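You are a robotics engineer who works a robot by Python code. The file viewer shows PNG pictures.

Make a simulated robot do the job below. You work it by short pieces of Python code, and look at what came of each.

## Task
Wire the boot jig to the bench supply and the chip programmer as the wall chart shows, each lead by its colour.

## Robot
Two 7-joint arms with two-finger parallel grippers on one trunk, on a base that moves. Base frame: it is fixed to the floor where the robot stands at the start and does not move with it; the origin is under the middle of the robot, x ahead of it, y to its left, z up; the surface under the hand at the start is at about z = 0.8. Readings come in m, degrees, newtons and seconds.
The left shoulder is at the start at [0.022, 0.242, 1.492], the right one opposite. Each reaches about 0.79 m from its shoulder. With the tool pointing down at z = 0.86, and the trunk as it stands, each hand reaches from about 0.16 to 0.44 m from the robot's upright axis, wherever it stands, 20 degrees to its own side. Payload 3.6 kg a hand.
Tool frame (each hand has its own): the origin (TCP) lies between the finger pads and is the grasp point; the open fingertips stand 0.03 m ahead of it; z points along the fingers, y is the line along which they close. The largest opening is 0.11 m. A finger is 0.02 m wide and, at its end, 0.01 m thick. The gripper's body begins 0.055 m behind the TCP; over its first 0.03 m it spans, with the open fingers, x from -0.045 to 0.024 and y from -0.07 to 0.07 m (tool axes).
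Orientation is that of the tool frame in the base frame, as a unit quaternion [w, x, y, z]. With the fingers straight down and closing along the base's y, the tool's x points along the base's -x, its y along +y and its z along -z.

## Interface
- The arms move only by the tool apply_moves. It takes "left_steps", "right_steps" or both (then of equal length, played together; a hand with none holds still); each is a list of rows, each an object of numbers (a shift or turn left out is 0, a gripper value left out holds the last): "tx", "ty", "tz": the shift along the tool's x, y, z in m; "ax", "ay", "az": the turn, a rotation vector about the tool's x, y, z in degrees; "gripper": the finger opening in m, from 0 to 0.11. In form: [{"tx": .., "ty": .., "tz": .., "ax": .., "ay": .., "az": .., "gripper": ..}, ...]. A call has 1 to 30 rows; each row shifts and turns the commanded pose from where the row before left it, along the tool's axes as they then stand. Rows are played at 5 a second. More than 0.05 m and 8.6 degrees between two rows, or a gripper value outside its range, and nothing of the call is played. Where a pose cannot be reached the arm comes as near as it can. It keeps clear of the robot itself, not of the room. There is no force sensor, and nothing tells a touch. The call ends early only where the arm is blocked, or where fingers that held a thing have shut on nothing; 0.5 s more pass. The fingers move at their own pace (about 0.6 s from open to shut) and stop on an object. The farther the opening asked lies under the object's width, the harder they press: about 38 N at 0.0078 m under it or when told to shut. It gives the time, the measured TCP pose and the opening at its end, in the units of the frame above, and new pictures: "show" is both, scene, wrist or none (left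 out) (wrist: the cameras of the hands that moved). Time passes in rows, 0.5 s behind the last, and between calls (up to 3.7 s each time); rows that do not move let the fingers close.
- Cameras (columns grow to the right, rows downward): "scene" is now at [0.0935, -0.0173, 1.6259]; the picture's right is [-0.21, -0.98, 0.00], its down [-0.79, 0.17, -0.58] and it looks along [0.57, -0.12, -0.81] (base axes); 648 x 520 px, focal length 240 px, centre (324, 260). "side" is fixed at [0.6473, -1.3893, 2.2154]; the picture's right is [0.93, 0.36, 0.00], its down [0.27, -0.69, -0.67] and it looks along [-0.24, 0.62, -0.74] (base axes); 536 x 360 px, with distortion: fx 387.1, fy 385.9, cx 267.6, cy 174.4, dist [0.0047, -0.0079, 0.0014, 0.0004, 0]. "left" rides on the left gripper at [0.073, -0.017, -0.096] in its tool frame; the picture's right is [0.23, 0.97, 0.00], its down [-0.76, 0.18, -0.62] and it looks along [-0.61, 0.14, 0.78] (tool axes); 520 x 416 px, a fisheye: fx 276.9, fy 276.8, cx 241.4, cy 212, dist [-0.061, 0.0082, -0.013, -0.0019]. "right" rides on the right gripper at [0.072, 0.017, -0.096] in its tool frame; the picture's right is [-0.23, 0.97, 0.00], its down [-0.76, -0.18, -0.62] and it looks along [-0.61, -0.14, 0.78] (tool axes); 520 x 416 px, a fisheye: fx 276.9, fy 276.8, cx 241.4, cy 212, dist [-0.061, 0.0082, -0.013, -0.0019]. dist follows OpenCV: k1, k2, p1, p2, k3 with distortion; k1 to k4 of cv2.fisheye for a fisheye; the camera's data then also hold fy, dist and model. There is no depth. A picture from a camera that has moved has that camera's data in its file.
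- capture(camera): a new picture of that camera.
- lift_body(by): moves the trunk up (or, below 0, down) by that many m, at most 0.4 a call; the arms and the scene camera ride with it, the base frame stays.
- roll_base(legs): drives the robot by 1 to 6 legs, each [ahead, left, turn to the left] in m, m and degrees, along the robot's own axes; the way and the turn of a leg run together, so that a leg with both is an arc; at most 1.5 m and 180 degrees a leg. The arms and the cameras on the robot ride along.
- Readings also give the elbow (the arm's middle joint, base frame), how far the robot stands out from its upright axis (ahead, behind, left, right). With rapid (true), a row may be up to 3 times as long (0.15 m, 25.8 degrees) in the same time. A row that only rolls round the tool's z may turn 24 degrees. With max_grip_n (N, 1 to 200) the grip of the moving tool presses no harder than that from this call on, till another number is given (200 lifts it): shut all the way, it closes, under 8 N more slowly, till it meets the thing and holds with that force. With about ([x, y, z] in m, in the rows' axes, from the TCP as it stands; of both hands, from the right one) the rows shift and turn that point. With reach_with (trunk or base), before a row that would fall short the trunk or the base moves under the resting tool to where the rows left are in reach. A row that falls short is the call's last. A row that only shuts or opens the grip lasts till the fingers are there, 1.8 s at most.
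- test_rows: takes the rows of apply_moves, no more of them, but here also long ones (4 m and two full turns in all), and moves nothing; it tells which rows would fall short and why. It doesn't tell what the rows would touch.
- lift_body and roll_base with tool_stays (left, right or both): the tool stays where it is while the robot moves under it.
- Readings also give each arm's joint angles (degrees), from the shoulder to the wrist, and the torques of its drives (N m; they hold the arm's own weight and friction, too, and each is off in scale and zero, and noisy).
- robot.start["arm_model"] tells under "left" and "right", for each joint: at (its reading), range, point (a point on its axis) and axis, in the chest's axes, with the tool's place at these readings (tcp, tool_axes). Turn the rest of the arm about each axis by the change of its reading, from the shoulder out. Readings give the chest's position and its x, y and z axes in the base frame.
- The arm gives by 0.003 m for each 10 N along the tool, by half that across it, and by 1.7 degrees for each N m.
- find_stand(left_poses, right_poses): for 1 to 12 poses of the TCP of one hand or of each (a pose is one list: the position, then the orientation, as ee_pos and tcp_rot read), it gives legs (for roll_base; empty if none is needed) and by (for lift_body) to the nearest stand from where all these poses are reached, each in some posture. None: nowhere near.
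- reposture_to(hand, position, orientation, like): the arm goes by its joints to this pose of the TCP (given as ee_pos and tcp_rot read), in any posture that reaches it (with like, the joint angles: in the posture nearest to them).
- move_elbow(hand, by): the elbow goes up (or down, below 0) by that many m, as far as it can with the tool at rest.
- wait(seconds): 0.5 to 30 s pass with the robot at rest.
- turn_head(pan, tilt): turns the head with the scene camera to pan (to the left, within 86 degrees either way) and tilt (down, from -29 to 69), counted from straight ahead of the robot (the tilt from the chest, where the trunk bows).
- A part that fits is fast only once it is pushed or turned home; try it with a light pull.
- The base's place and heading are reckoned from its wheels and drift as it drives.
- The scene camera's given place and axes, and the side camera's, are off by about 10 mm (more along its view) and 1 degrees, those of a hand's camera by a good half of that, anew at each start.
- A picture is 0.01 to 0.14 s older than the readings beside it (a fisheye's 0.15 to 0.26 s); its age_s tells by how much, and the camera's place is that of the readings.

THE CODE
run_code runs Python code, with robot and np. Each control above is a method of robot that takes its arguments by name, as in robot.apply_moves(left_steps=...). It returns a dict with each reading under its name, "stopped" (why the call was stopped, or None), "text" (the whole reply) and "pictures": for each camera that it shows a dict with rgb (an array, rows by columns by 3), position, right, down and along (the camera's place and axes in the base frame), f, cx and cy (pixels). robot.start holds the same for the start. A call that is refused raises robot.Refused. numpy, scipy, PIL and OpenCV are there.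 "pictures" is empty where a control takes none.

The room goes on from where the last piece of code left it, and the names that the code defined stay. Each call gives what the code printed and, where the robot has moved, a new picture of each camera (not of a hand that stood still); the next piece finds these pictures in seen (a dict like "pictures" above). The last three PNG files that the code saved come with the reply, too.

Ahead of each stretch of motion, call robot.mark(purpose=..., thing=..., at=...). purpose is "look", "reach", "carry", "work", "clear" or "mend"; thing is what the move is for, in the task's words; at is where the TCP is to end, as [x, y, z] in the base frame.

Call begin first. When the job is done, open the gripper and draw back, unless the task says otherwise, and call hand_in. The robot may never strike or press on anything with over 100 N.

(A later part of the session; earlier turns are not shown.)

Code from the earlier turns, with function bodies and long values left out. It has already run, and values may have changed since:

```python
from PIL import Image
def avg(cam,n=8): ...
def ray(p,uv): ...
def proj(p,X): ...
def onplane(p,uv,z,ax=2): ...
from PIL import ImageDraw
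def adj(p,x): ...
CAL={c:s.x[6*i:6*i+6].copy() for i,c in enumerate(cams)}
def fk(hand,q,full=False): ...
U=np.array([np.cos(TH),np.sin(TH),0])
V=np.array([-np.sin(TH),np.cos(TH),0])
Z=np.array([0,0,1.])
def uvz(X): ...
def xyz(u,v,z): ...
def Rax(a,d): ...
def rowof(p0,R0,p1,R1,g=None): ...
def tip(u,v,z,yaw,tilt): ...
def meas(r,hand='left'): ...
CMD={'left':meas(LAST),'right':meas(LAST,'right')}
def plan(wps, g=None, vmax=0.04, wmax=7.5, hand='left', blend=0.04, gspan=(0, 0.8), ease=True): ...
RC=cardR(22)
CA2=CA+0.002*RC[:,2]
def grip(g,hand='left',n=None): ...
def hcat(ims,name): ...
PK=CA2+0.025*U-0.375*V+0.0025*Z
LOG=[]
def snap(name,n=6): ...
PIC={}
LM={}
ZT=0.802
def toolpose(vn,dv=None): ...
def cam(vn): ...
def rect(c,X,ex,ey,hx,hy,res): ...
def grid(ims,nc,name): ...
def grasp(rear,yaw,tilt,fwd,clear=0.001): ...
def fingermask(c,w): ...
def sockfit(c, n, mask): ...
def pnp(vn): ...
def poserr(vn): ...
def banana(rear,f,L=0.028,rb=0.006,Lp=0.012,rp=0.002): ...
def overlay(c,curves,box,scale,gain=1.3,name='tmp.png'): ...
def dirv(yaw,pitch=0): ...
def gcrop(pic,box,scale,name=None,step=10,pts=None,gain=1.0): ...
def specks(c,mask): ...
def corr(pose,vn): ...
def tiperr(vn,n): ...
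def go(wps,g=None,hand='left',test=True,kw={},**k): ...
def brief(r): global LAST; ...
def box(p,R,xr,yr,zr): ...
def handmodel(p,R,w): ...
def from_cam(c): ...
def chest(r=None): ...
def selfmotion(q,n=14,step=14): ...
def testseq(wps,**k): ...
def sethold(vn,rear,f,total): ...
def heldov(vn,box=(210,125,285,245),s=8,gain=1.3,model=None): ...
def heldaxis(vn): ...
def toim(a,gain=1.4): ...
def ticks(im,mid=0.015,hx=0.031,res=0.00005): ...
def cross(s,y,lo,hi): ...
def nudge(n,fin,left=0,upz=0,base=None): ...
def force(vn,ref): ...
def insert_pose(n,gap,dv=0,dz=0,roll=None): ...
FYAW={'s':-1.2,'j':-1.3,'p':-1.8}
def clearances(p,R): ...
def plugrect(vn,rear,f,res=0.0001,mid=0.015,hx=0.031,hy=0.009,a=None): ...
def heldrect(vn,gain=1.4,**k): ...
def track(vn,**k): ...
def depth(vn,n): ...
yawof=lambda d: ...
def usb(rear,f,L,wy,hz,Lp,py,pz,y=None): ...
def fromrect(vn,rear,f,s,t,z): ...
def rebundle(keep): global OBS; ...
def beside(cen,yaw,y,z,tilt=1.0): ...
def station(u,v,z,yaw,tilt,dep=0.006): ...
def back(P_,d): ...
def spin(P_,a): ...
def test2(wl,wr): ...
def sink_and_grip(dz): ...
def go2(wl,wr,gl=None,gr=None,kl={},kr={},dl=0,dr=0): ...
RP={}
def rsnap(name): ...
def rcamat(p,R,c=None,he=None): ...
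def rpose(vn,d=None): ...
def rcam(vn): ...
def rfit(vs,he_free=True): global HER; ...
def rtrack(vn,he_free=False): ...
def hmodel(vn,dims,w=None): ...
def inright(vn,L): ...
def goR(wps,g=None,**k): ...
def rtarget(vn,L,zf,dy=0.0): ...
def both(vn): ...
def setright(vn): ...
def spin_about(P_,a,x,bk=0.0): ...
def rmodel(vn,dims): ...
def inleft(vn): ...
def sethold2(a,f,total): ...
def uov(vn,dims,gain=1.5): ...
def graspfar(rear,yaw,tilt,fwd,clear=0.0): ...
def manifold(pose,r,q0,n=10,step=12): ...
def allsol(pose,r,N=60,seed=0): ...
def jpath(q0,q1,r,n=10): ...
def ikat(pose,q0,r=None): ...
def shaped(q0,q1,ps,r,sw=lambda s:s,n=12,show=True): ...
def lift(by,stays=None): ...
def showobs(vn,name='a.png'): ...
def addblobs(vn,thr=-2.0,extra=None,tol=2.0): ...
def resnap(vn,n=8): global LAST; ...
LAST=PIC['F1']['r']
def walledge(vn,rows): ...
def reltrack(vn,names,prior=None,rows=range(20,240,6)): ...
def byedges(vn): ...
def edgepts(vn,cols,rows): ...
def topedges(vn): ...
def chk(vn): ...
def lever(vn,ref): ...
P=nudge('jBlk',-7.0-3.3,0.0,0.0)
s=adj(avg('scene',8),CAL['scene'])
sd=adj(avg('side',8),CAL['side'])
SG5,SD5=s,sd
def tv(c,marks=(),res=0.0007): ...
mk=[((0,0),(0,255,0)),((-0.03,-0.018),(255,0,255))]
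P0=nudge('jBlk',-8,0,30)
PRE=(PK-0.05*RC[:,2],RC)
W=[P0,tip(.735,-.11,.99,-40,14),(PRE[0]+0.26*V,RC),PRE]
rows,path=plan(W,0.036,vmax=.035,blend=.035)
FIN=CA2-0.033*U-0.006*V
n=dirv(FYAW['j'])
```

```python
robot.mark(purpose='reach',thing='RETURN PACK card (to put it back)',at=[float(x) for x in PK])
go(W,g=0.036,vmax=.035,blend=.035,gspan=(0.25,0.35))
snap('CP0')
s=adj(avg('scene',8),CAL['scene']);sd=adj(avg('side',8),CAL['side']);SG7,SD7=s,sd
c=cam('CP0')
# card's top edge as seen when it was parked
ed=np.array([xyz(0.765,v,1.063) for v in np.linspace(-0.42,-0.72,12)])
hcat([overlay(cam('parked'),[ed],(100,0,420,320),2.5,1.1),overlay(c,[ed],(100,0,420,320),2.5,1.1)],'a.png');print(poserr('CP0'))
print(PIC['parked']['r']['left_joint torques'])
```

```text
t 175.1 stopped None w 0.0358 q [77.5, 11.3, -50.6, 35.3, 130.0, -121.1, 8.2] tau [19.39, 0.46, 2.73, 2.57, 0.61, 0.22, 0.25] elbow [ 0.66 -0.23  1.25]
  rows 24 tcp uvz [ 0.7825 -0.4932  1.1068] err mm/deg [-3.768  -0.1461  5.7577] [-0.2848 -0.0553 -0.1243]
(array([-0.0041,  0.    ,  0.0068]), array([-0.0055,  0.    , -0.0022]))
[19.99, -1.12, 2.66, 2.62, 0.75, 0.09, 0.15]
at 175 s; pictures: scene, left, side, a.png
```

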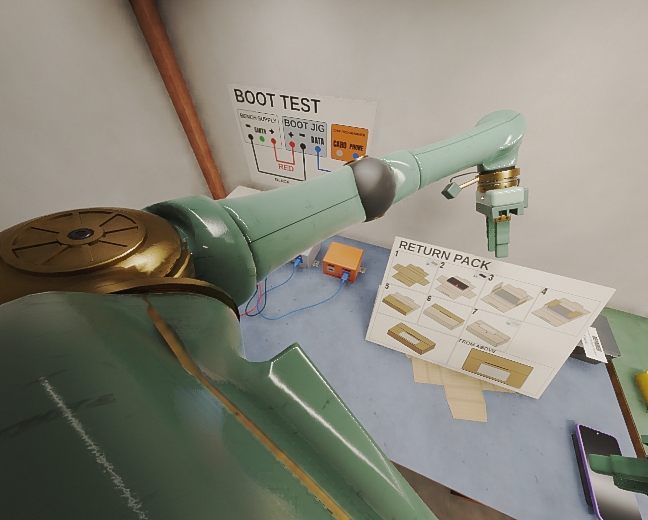

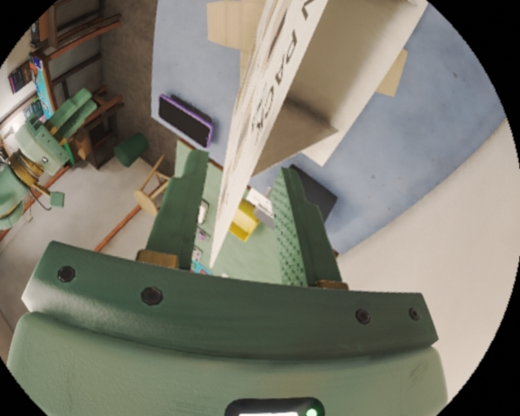

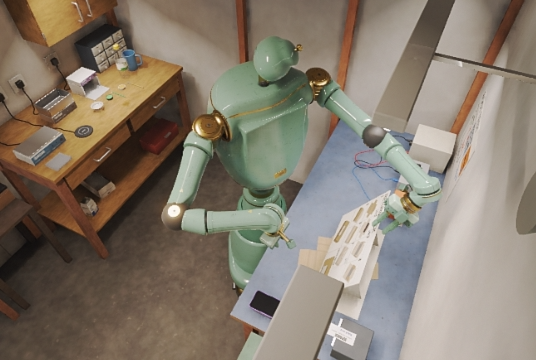

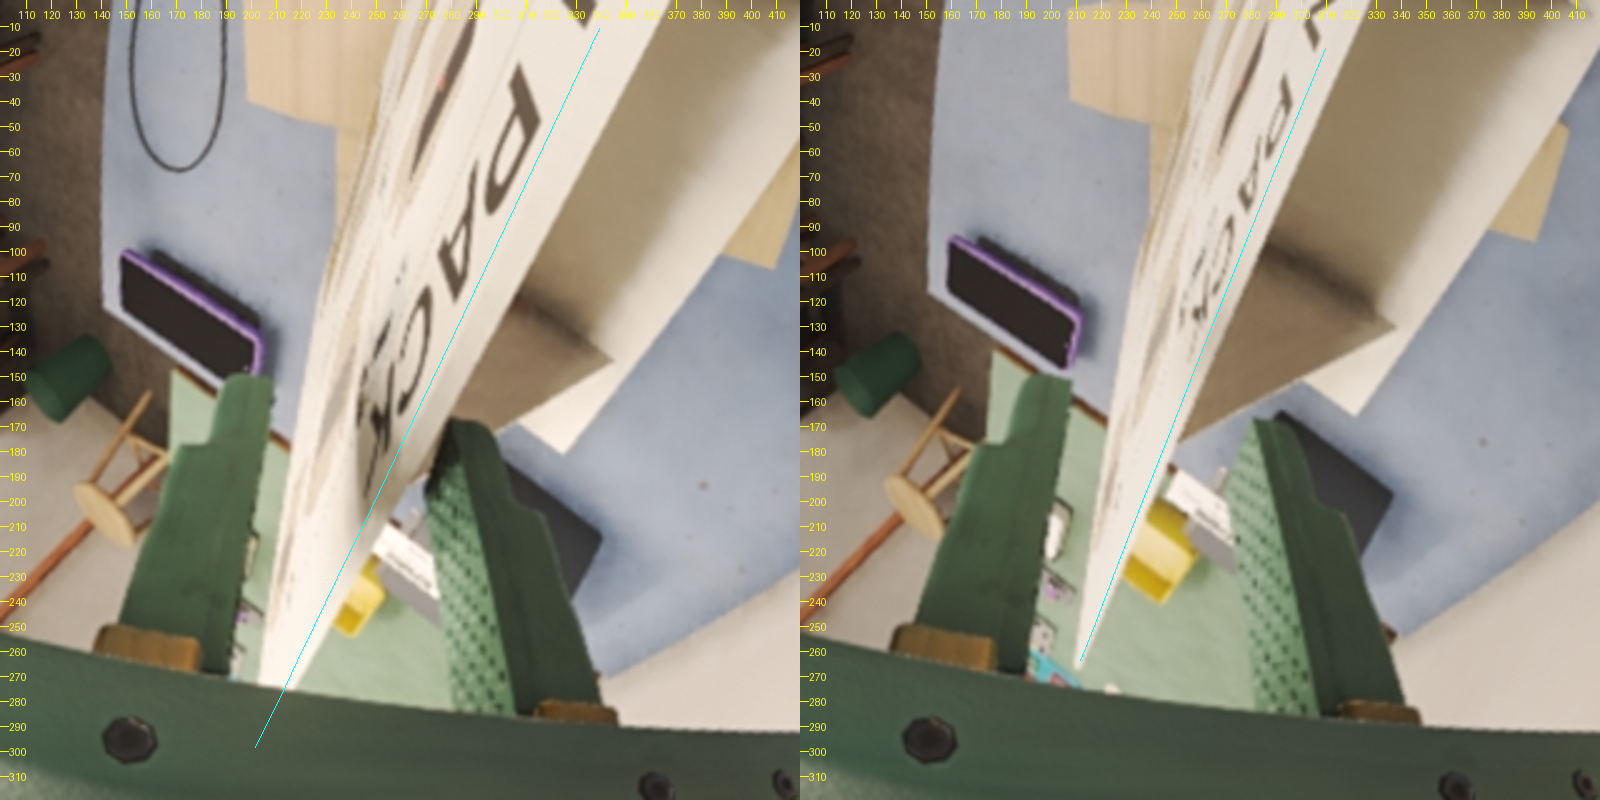

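```python
def edge_plane(c,uvs):
    d=ray(c,np.array(uvs,float));n=np.linalg.svd(d)[2][-1];return n,n@c['position']
A1=edge_plane(cam('parked'),[(362,0),(305.5,117),(270.5,187),(217.5,274)])
A2=edge_plane(cam('CP0'),[(326,0),(286,96),(251,175),(212,266)])
gcrop(SG7,(380,220,630,310),5,'a.png',10)
A3=edge_plane(SG7,[(395.3,236.3),(615.5,288.8)])
for v in (-0.45,-0.51,-0.6):
    M=np.array([A1[0],A2[0],A3[0],10*V]);b=np.array([A1[1],A2[1],A3[1],10*v]);X=np.linalg.lstsq(M,b,rcond=None)[0];print(uvz(X),M@X-b,'in PK tool',RC.T@(X-PK))
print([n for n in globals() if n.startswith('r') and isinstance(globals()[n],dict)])
```

```text
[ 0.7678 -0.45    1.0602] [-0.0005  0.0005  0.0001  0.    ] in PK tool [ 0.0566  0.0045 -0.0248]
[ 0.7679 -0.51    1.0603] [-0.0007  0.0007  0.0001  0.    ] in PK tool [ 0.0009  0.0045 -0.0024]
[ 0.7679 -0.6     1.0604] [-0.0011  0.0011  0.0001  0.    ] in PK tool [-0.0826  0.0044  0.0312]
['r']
at 175 s; pictures: a.png
```

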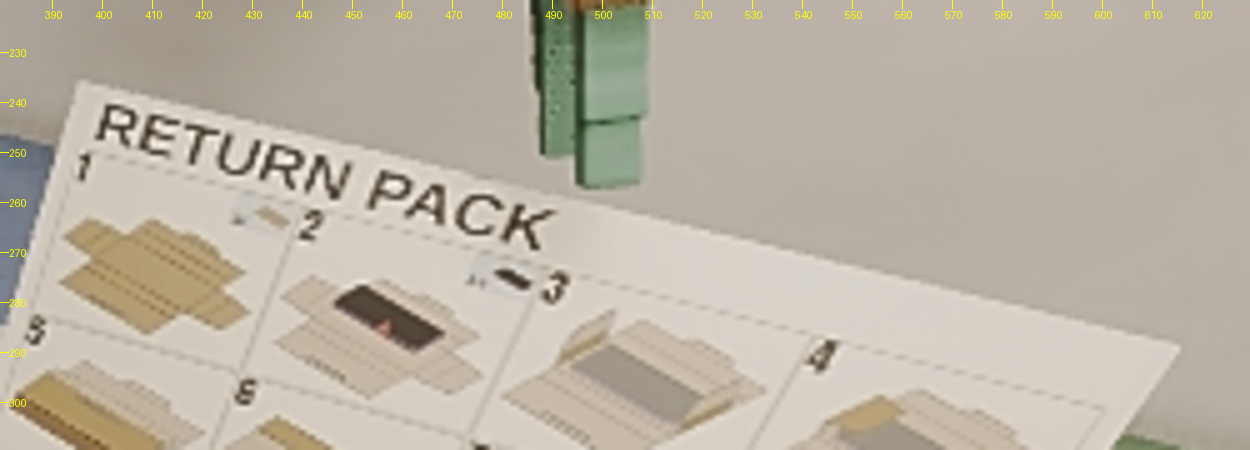

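```python
e=poserr('CP0')[0]
PG=(PK+0.002*RC[:,1]+0.002*RC[:,2]-0.9*e,RC)
robot.mark(purpose='reach',thing='RETURN PACK card (to put it back)',at=[float(x) for x in PK])
go([back(PG,0.035),PG],vmax=.018,blend=.01)
snap('CP1');p=meas(LAST)[0];d=RC.T@(p-PK);print('in PK tool',d*1e3)
if abs(d[1]-0.002)<0.003:
    grip(0);snap('CP2');force('CP2','CP1');print(uvz(meas(LAST)[0]))
```

```text
t 177.1 stopped None w 0.0358 q [72.7, 8.5, -50.9, 34.5, 123.4, -113.3, 2.5] tau [19.12, -0.08, 2.69, 2.87, 0.75, 0.11, 0.23] elbow [ 0.64 -0.24  1.22]
  rows 5 tcp uvz [ 0.7636 -0.5115  1.0566] err mm/deg [-3.9639  0.6491  4.4058] [-0.2154  0.0286 -0.1596]
in PK tool [1.4851 2.5909 3.1344]
t 177.7 stopped None w 0.0027 q [72.6, 8.7, -50.8, 34.8, 123.5, -113.5, 2.7] tau [19.77, -0.67, 2.76, 2.07, 0.5, 0.11, 0.28] elbow [ 0.64 -0.24  1.22]
  err [-4.576   3.1058  5.6058] [-0.4378 -0.0699 -0.0819]
  push N (u,v,z) [ 1.3 -0.3 -0.6] lag mm [-0.4  1.2  0.7]
[ 0.763  -0.5091  1.0578]
at 178 s; pictures: scene, left, side
```

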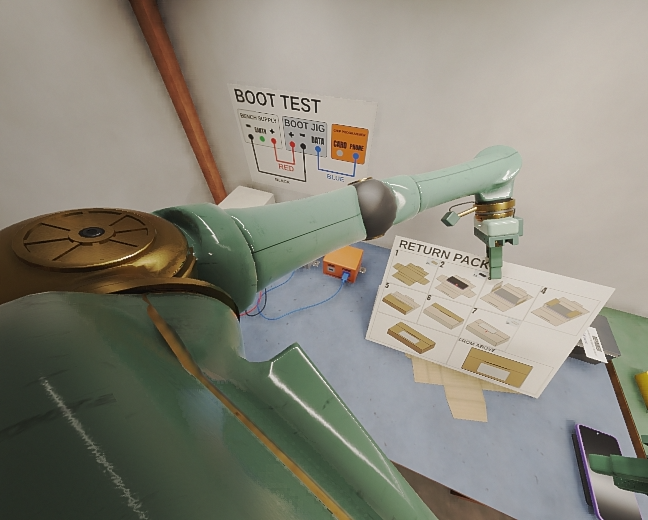

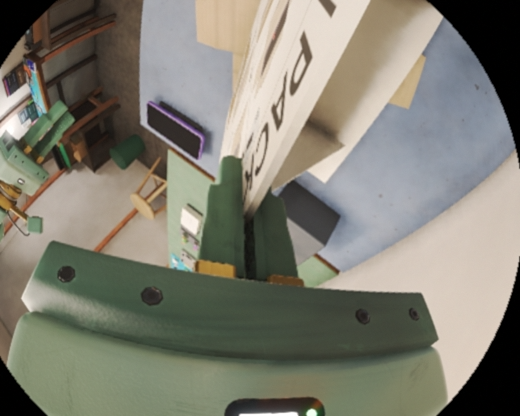

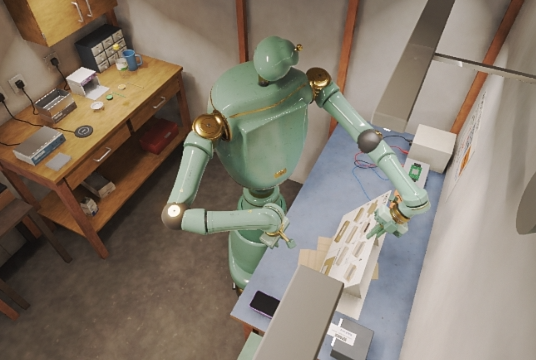

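```python
sd0=adj(robot.start['pictures']['side'],CAL['side'])
C0=onplane(sd0,np.array([(361,158.7),(376,237.5),(398.7,171),(332.7,221)]),ZT+0.003);C1=onplane(SD5,np.array([(342.3,215.3),(357.2,319.5),(385.4,231.2)]),ZT+0.005)
print(uvz(C0),uvz(C1),uvz(C1-C0[:3]))
PG0=CMD['left'][0].copy();HOME=PG0-0.027*U+0.375*V-0.002*Z   # command that would put the card exactly on its old place
def cp(du,dv,dz): return HOME+du*U+dv*V+dz*Z,RC
W=[cp(0.024,-0.375,0.035),cp(-0.055,-0.335,0.060),cp(-0.062,-0.005,0.055)]
robot.mark(purpose='carry',thing='RETURN PACK card back to its place',at=[float(x) for x in cp(-0.033,-0.005,0.005)[0]])
go(W,vmax=.024,blend=.03)
snap('CP3');force('CP3','CP1')
s=adj(avg('scene',8),CAL['scene']);sd=adj(avg('side',8),CAL['side']);SG8,SD8=s,sd
hcat([gcrop(sd0,(300,110,440,260),5,None,20),gcrop(sd,(300,110,440,260),5,None,20)],'b.png')
```

```text
[[ 0.5897  0.0779  0.8024]
 [ 0.7824 -0.3415  0.8024]
 [ 0.7793  0.077   0.8024]
 [ 0.5891 -0.3413  0.8024]] [[ 0.6173 -0.2955  0.8044]
 [ 0.815  -0.7131  0.8044]
 [ 0.81   -0.2947  0.8044]] [[ 0.0276 -0.3734  0.002 ]
 [ 0.0326 -0.3716  0.002 ]
 [ 0.0306 -0.3717  0.002 ]]
t 182.3 stopped None w 0.0027 q [33.7, 85.9, -36.9, 109.1, 153.4, -103.1, -3.7] tau [9.27, 9.49, 6.71, -0.95, 1.06, 0.2, 0.28] elbow [0.56 0.14 1.29]
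  rows 21 tcp uvz [ 0.6752 -0.1417  1.1094] err mm/deg [-3.3742  0.4488  4.2058] [-0.3436 -0.3281 -0.1386]
  push N (u,v,z) [3.5 6.8 9.2] lag mm [ 1.   0.1 -0.9]
at 182 s; pictures: scene, left, side, b.png
```

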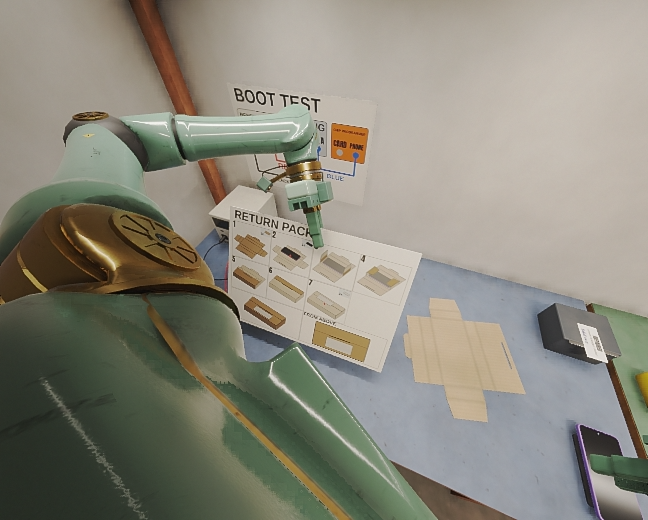

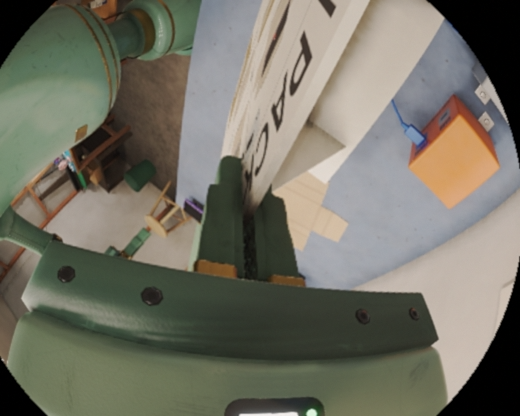

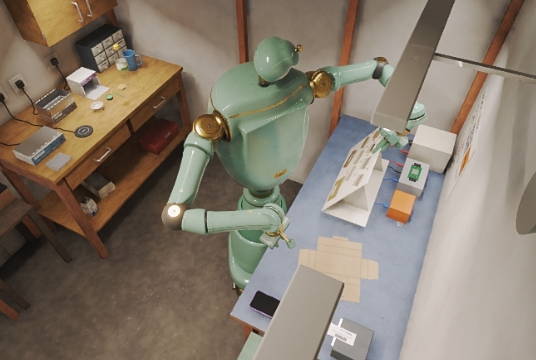

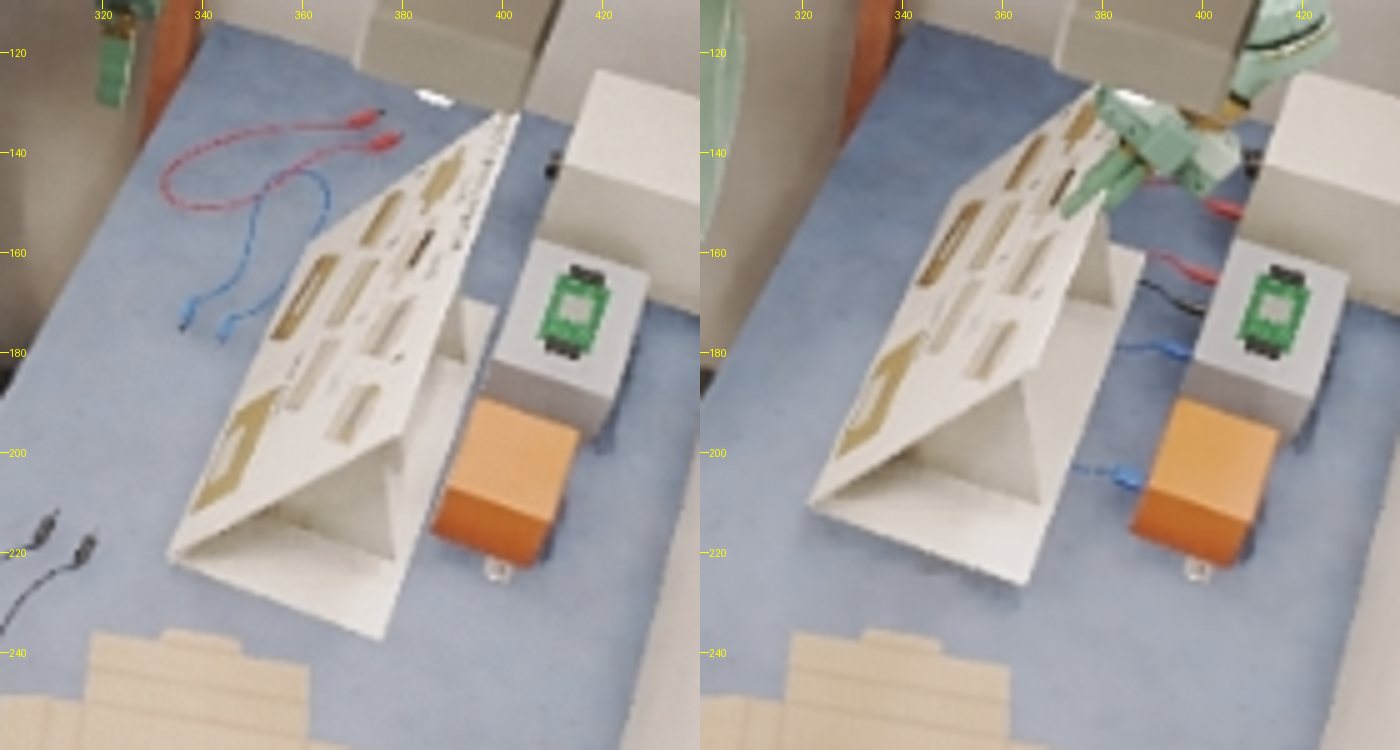

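```python
C2=onplane(SD8,np.array([(351,147.7),(364.7,226.7),(388.3,160.5),(321,210.5)]),ZT+0.003+0.053);print(uvz(C2-C0))
go([cp(-0.056,-0.005,0.024),cp(-0.040,-0.005,0.013)],vmax=.009,blend=.01)
snap('CP4');force('CP4','CP3')
s=adj(avg('scene',8),CAL['scene']);sd=adj(avg('side',8),CAL['side']);SG9,SD9=s,sd
hcat([gcrop(SD8,(315,140,420,245),7,None,10),gcrop(sd,(315,140,420,245),7,None,10)],'b.png')
hcat([gcrop(PIC['CP3'],(330,0,500,220),4,None,10),gcrop(PIC['CP4'],(330,0,500,220),4,None,10)],'a.png')
```

```text
[[-0.0604 -0.0012  0.053 ]
 [-0.0572 -0.0062  0.053 ]
 [-0.0616 -0.0068  0.053 ]
 [-0.0573 -0.0073  0.053 ]]
t 184.4 stopped None w 0.0027 q [33.0, 79.4, -38.7, 101.2, 149.3, -105.0, -6.4] tau [8.85, 9.59, 6.71, -0.89, 0.55, 0.19, -0.02] elbow [0.57 0.12 1.26]
  rows 8 tcp uvz [ 0.6971 -0.14    1.0676] err mm/deg [-3.446   2.2284  4.4058] [-0.1167  0.333   0.0086]
  push N (u,v,z) [ 1.5 -0.1 -2.1] lag mm [-0.4  1.2  0.5]
at 184 s; pictures: scene, left, side, b.png, a.png
```

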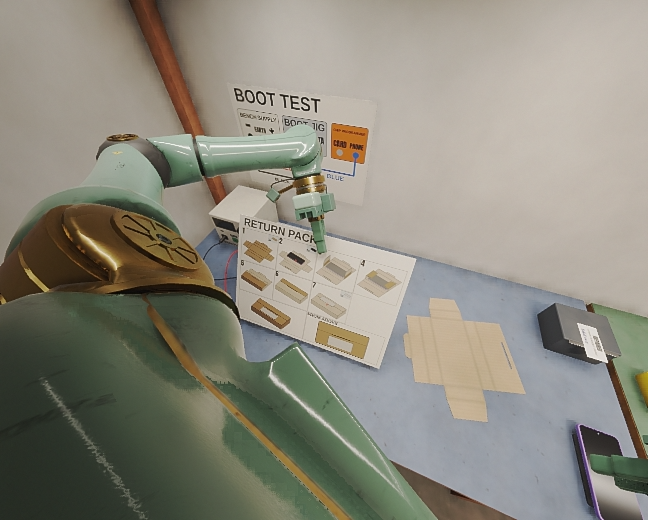

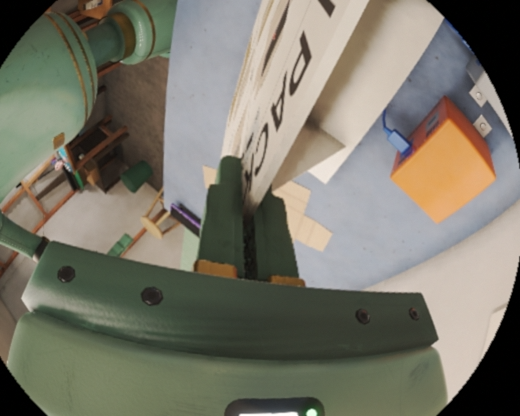

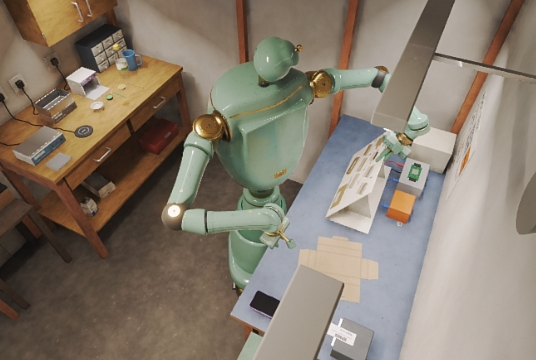

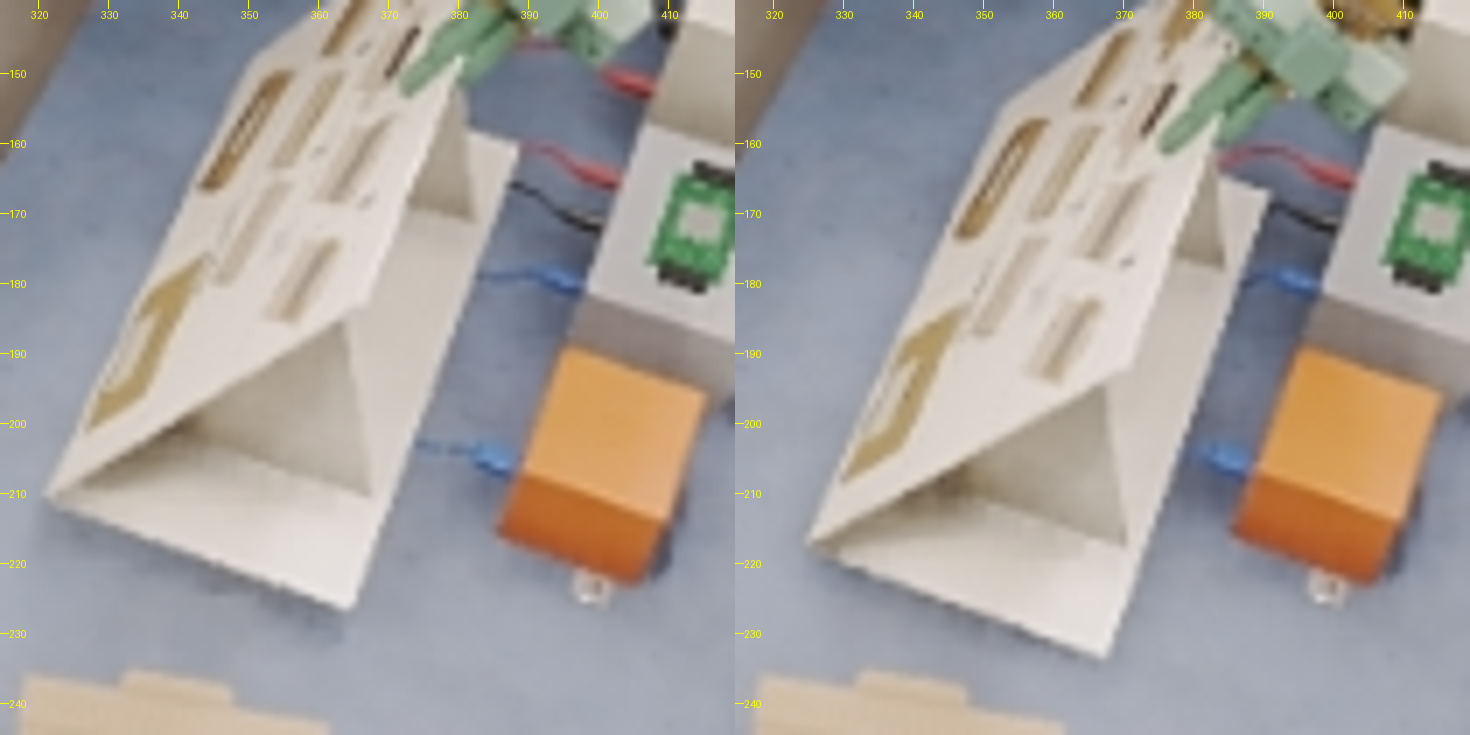

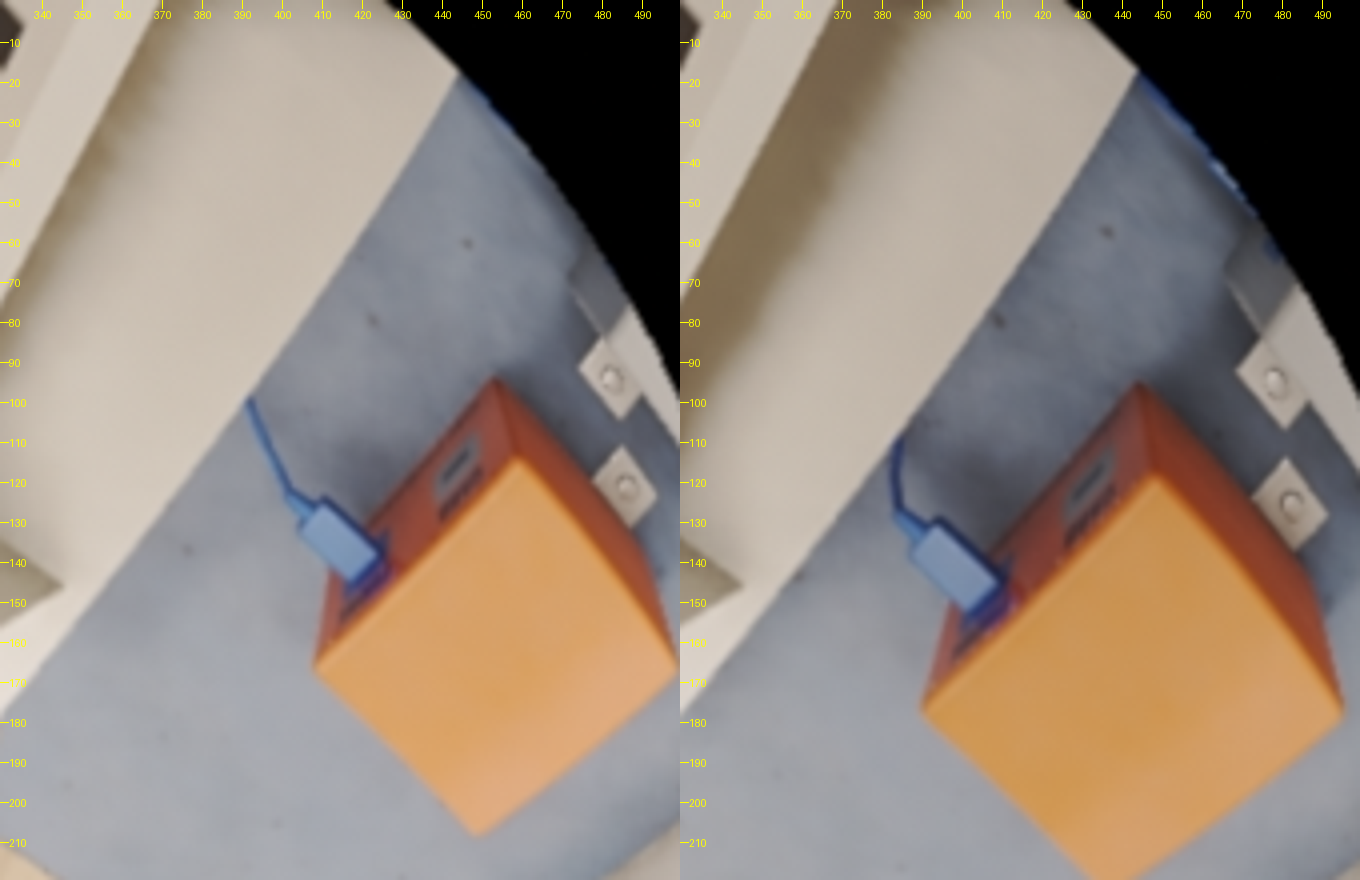

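```python
C3=onplane(SD9,np.array([(352.7,155),(367.3,233.7),(390.7,166.7),(324.5,217.3)]),ZT+0.003+0.011);print(uvz(C3-C0))
def bygrip(vn):
    p0,R0=toolpose('CP2');p,R=toolpose(vn);C=C0+0.030*U-0.372*V+0.002*Z
    return (C-p0)@R0@R.T+p
print(uvz(bygrip('CP3')-C0));print(uvz(bygrip('CP4')-C0))
def wrench(vn,ref):
    r1,r0=PIC[vn]['r'],PIC[ref]['r'];pc,A=chest(r1);p,R,pts,axs=fk('left',r1['left_joint angles'],True);dt=np.array(r1['left_joint torques'])-r0['left_joint torques'];print('dtau',dt)
    for i,Cc in enumerate(bygrip(vn)):
        pt=A.T@(Cc-pc);J=np.cross(axs,pt-pts);print(i,'per N down',np.round(J@(A.T@-Z),2),'per N +u',np.round(J@(A.T@U),2))
wrench('CP4','CP3')
```

```text
[[-0.0437 -0.0042  0.011 ]
 [-0.0383 -0.0054  0.011 ]
 [-0.0419  0.0002  0.011 ]
 [-0.0376 -0.0049  0.011 ]]
[[-0.0569 -0.0027  0.0533]
 [-0.0567 -0.0026  0.0532]
 [-0.0569 -0.0026  0.0539]
 [-0.0567 -0.0027  0.0526]]
[[-0.0378 -0.0011  0.0136]
 [-0.0372 -0.0007  0.0108]
 [-0.0378 -0.0007  0.0125]
 [-0.0372 -0.0011  0.0119]]
dtau [-0.42  0.1   0.    0.06 -0.51 -0.01 -0.3 ]
0 per N down [-0.06 -0.22 -0.04 -0.01 -0.08  0.05 -0.16] per N +u [ 0.43  0.12  0.37 -0.03 -0.31 -0.17 -0.27]
1 per N down [-0.44  0.01 -0.43 -0.11 -0.21 -0.14  0.11] per N +u [ 0.43  0.33  0.44 -0.44 -0.27  0.2   0.07]
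2 per N down [-0.23 -0.3  -0.19 -0.02  0.06  0.07 -0.08] per N +u [ 0.43  0.12  0.37 -0.03 -0.31 -0.17 -0.27]
3 per N down [-0.27  0.1  -0.28 -0.1  -0.36 -0.16  0.04] per N +u [ 0.43  0.33  0.44 -0.44 -0.27  0.2   0.07]
at 184 s; pictures: none, as the robot has not moved
```

```python
Pf,Rf=cp(-0.031,-0.004,0.004);cb=Pf-0.052*U-0.255*Z;Rt=Rax(U,1.0);print(uvz(Rt@V))
PF=(cb+Rt@(Pf-cb),Rt@Rf)
go([PF],vmax=.006)
snap('CP5');force('CP5','CP3');wrench('CP5','CP3');print(uvz(bygrip('CP5')-C0))
sd=adj(avg('side',8),CAL['side']);SD10=sd
hcat([gcrop(SD9,(315,140,420,245),7,None,10),gcrop(sd,(315,140,420,245),7,None,10)],'b.png')
hcat([gcrop(PIC['CP4'],(330,0,500,220),4,None,10),gcrop(PIC['CP5'],(330,0,500,220),4,None,10)],'a.png')
```

```text
[-0.      0.9998  0.0175]
t 185.9 stopped None w 0.0027 q [34.9, 76.2, -39.4, 98.1, 148.5, -107.9, -4.7] tau [8.4, 10.41, 5.6, -0.54, -0.12, -0.17, 0.04] elbow [0.58 0.12 1.24]
  rows 5 tcp uvz [ 0.7081 -0.1454  1.0605] err mm/deg [-1.4378  0.199   6.3446] [-0.636   0.5263 -0.0659]
  push N (u,v,z) [ 1.7  1.4 -5. ] lag mm [ 0.8 -0.7  2.3]
dtau [-0.87  0.92 -1.11  0.41 -1.18 -0.37 -0.24]
0 per N down [-0.07 -0.22 -0.04 -0.01 -0.07  0.05 -0.16] per N +u [ 0.43  0.12  0.35 -0.   -0.3  -0.17 -0.27]
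1 per N down [-0.45  0.01 -0.44 -0.12 -0.22 -0.14  0.11] per N +u [ 0.44  0.34  0.44 -0.41 -0.27  0.19  0.06]
2 per N down [-0.24 -0.3  -0.19 -0.02  0.07  0.07 -0.09] per N +u [ 0.44  0.12  0.35 -0.   -0.31 -0.17 -0.27]
3 per N down [-0.28  0.09 -0.29 -0.1  -0.36 -0.16  0.04] per N +u [ 0.44  0.34  0.44 -0.41 -0.27  0.19  0.07]
[[-0.0288 -0.004   0.0092]
 [-0.0281 -0.0036  0.0013]
 [-0.0288 -0.0036  0.0072]
 [-0.0281 -0.0039  0.0034]]
at 186 s; pictures: scene, left, side, b.png, a.png
```

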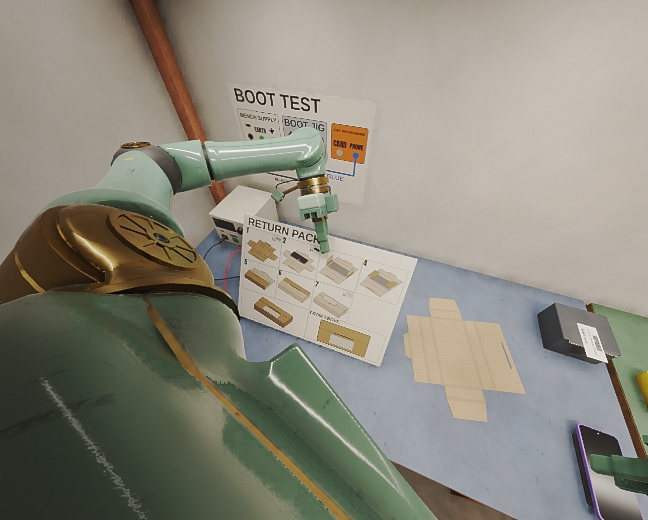

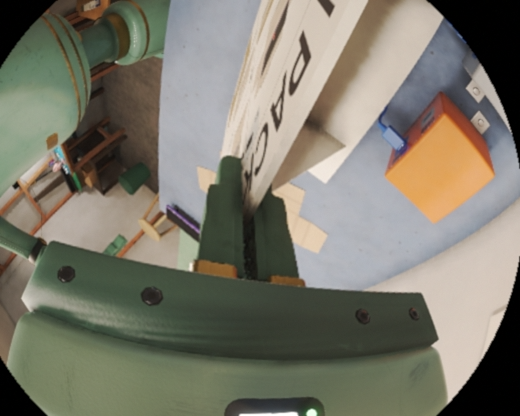

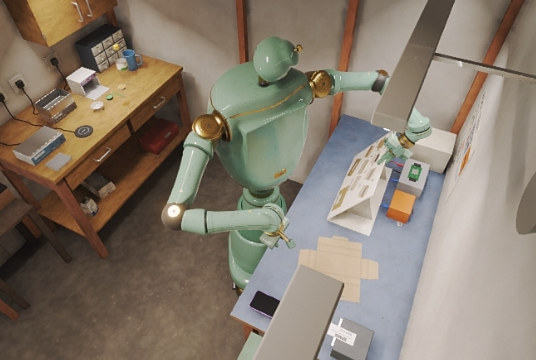

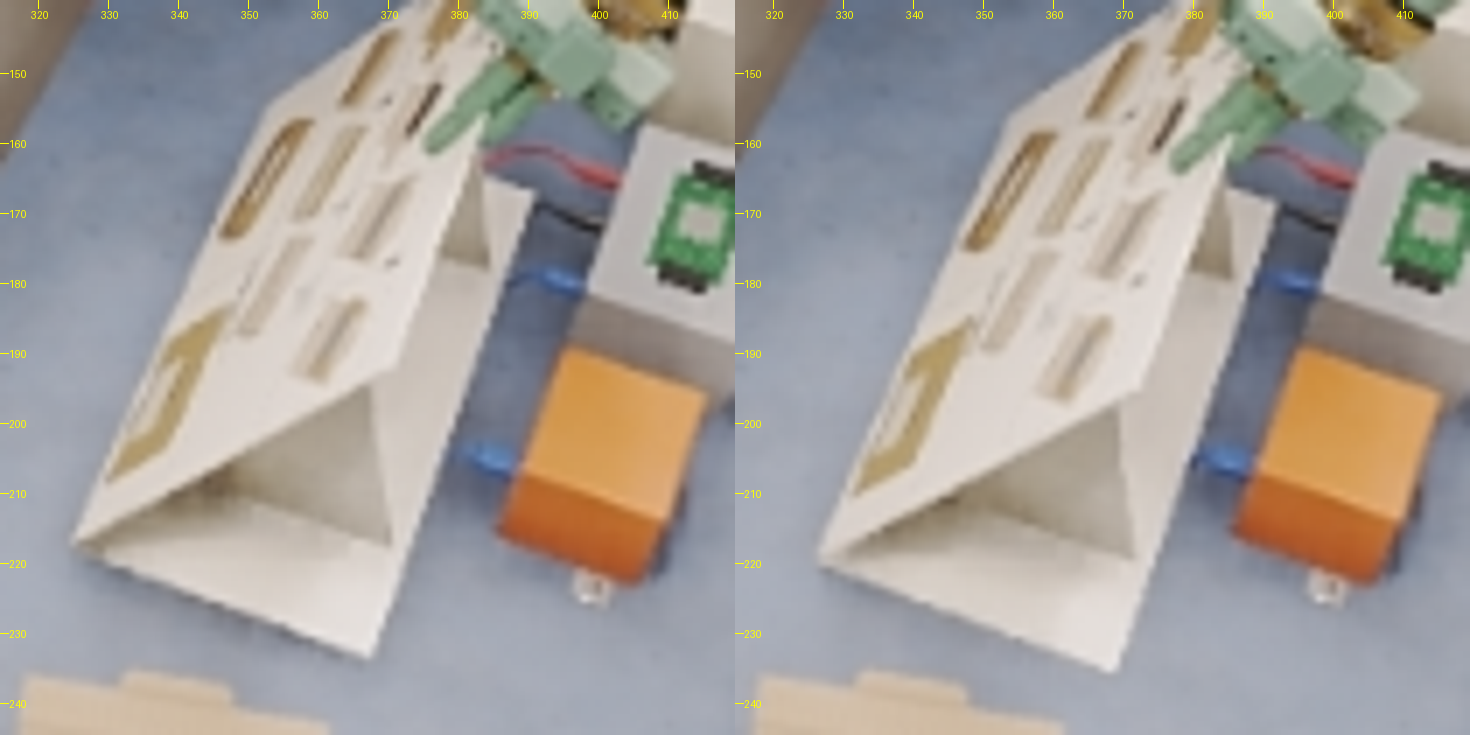

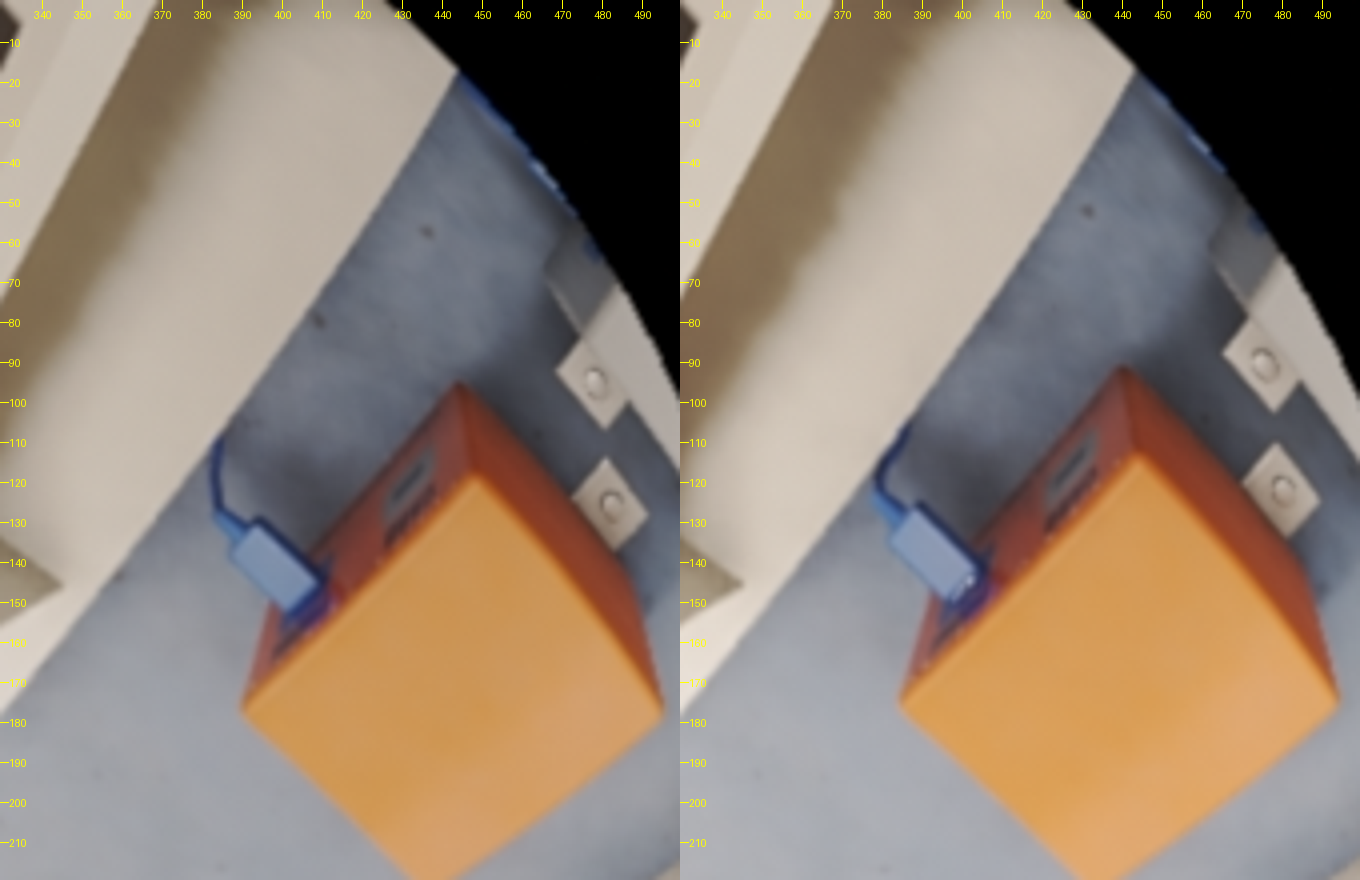

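```python
ims=[];ims2=[]
n=dirv(FYAW['p']);a=np.cross(Z,n)
for vn in ('CP3','CP4','CP5'):
    c=cam(vn);ims.append(rect(c,LM['phone']+0.0045*Z-0.005*n,n,-a,0.04,0.035,0.00015))
    uv=proj(c,LM['phone']-0.008*n)[0];b=(int(uv[0]-25),int(uv[1]-25),int(uv[0]+25),int(uv[1]+25));ims2.append(gcrop(c,b,10.6,None,10,None,1.4))
grid([toim(i,1.4) for i in ims]+ims2,3,'a.png')
```

```text
at 186 s; pictures: a.png
```

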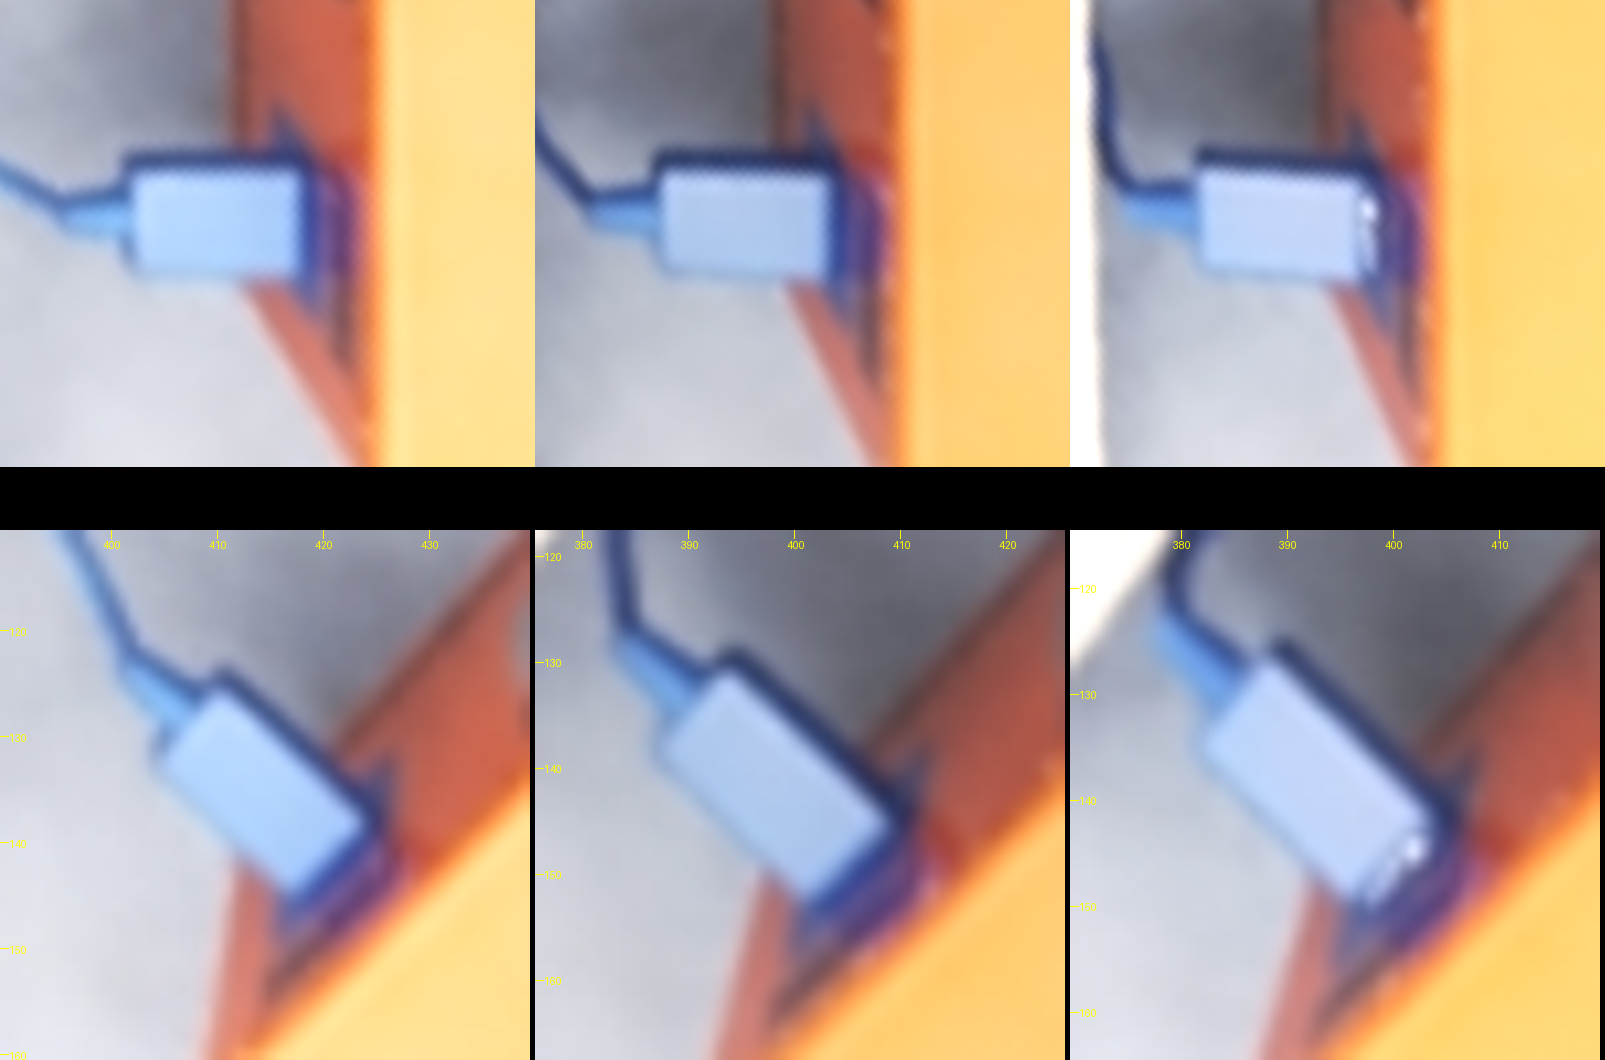

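```python
SD10=adj(avg('side',20),CAL['side'])
b=(376,155,412,215)
hcat([gcrop(x,b,14,None,10,None,1.3) for x in (SD8,SD9,SD10)],'b.png')
C4=onplane(SD10,np.array([(353.7,156.3),(368.8,235.7),(391.8,168.3),(326,220)]),ZT+0.003+np.array([0.009,0.001,0.007,0.003]));print(uvz(C4-C0))
hcat([gcrop(PIC['J6'],(200,0,330,200),4,None,10,None,1.3),gcrop(RP['J6'],(160,90,290,190),6,None,10,None,1.3)],'a.png')
```

```text
[[-0.0367 -0.0088  0.009 ]
 [-0.0299 -0.0053  0.001 ]
 [-0.0345 -0.004   0.007 ]
 [-0.0278 -0.0099  0.003 ]]
at 186 s; pictures: b.png, a.png
```

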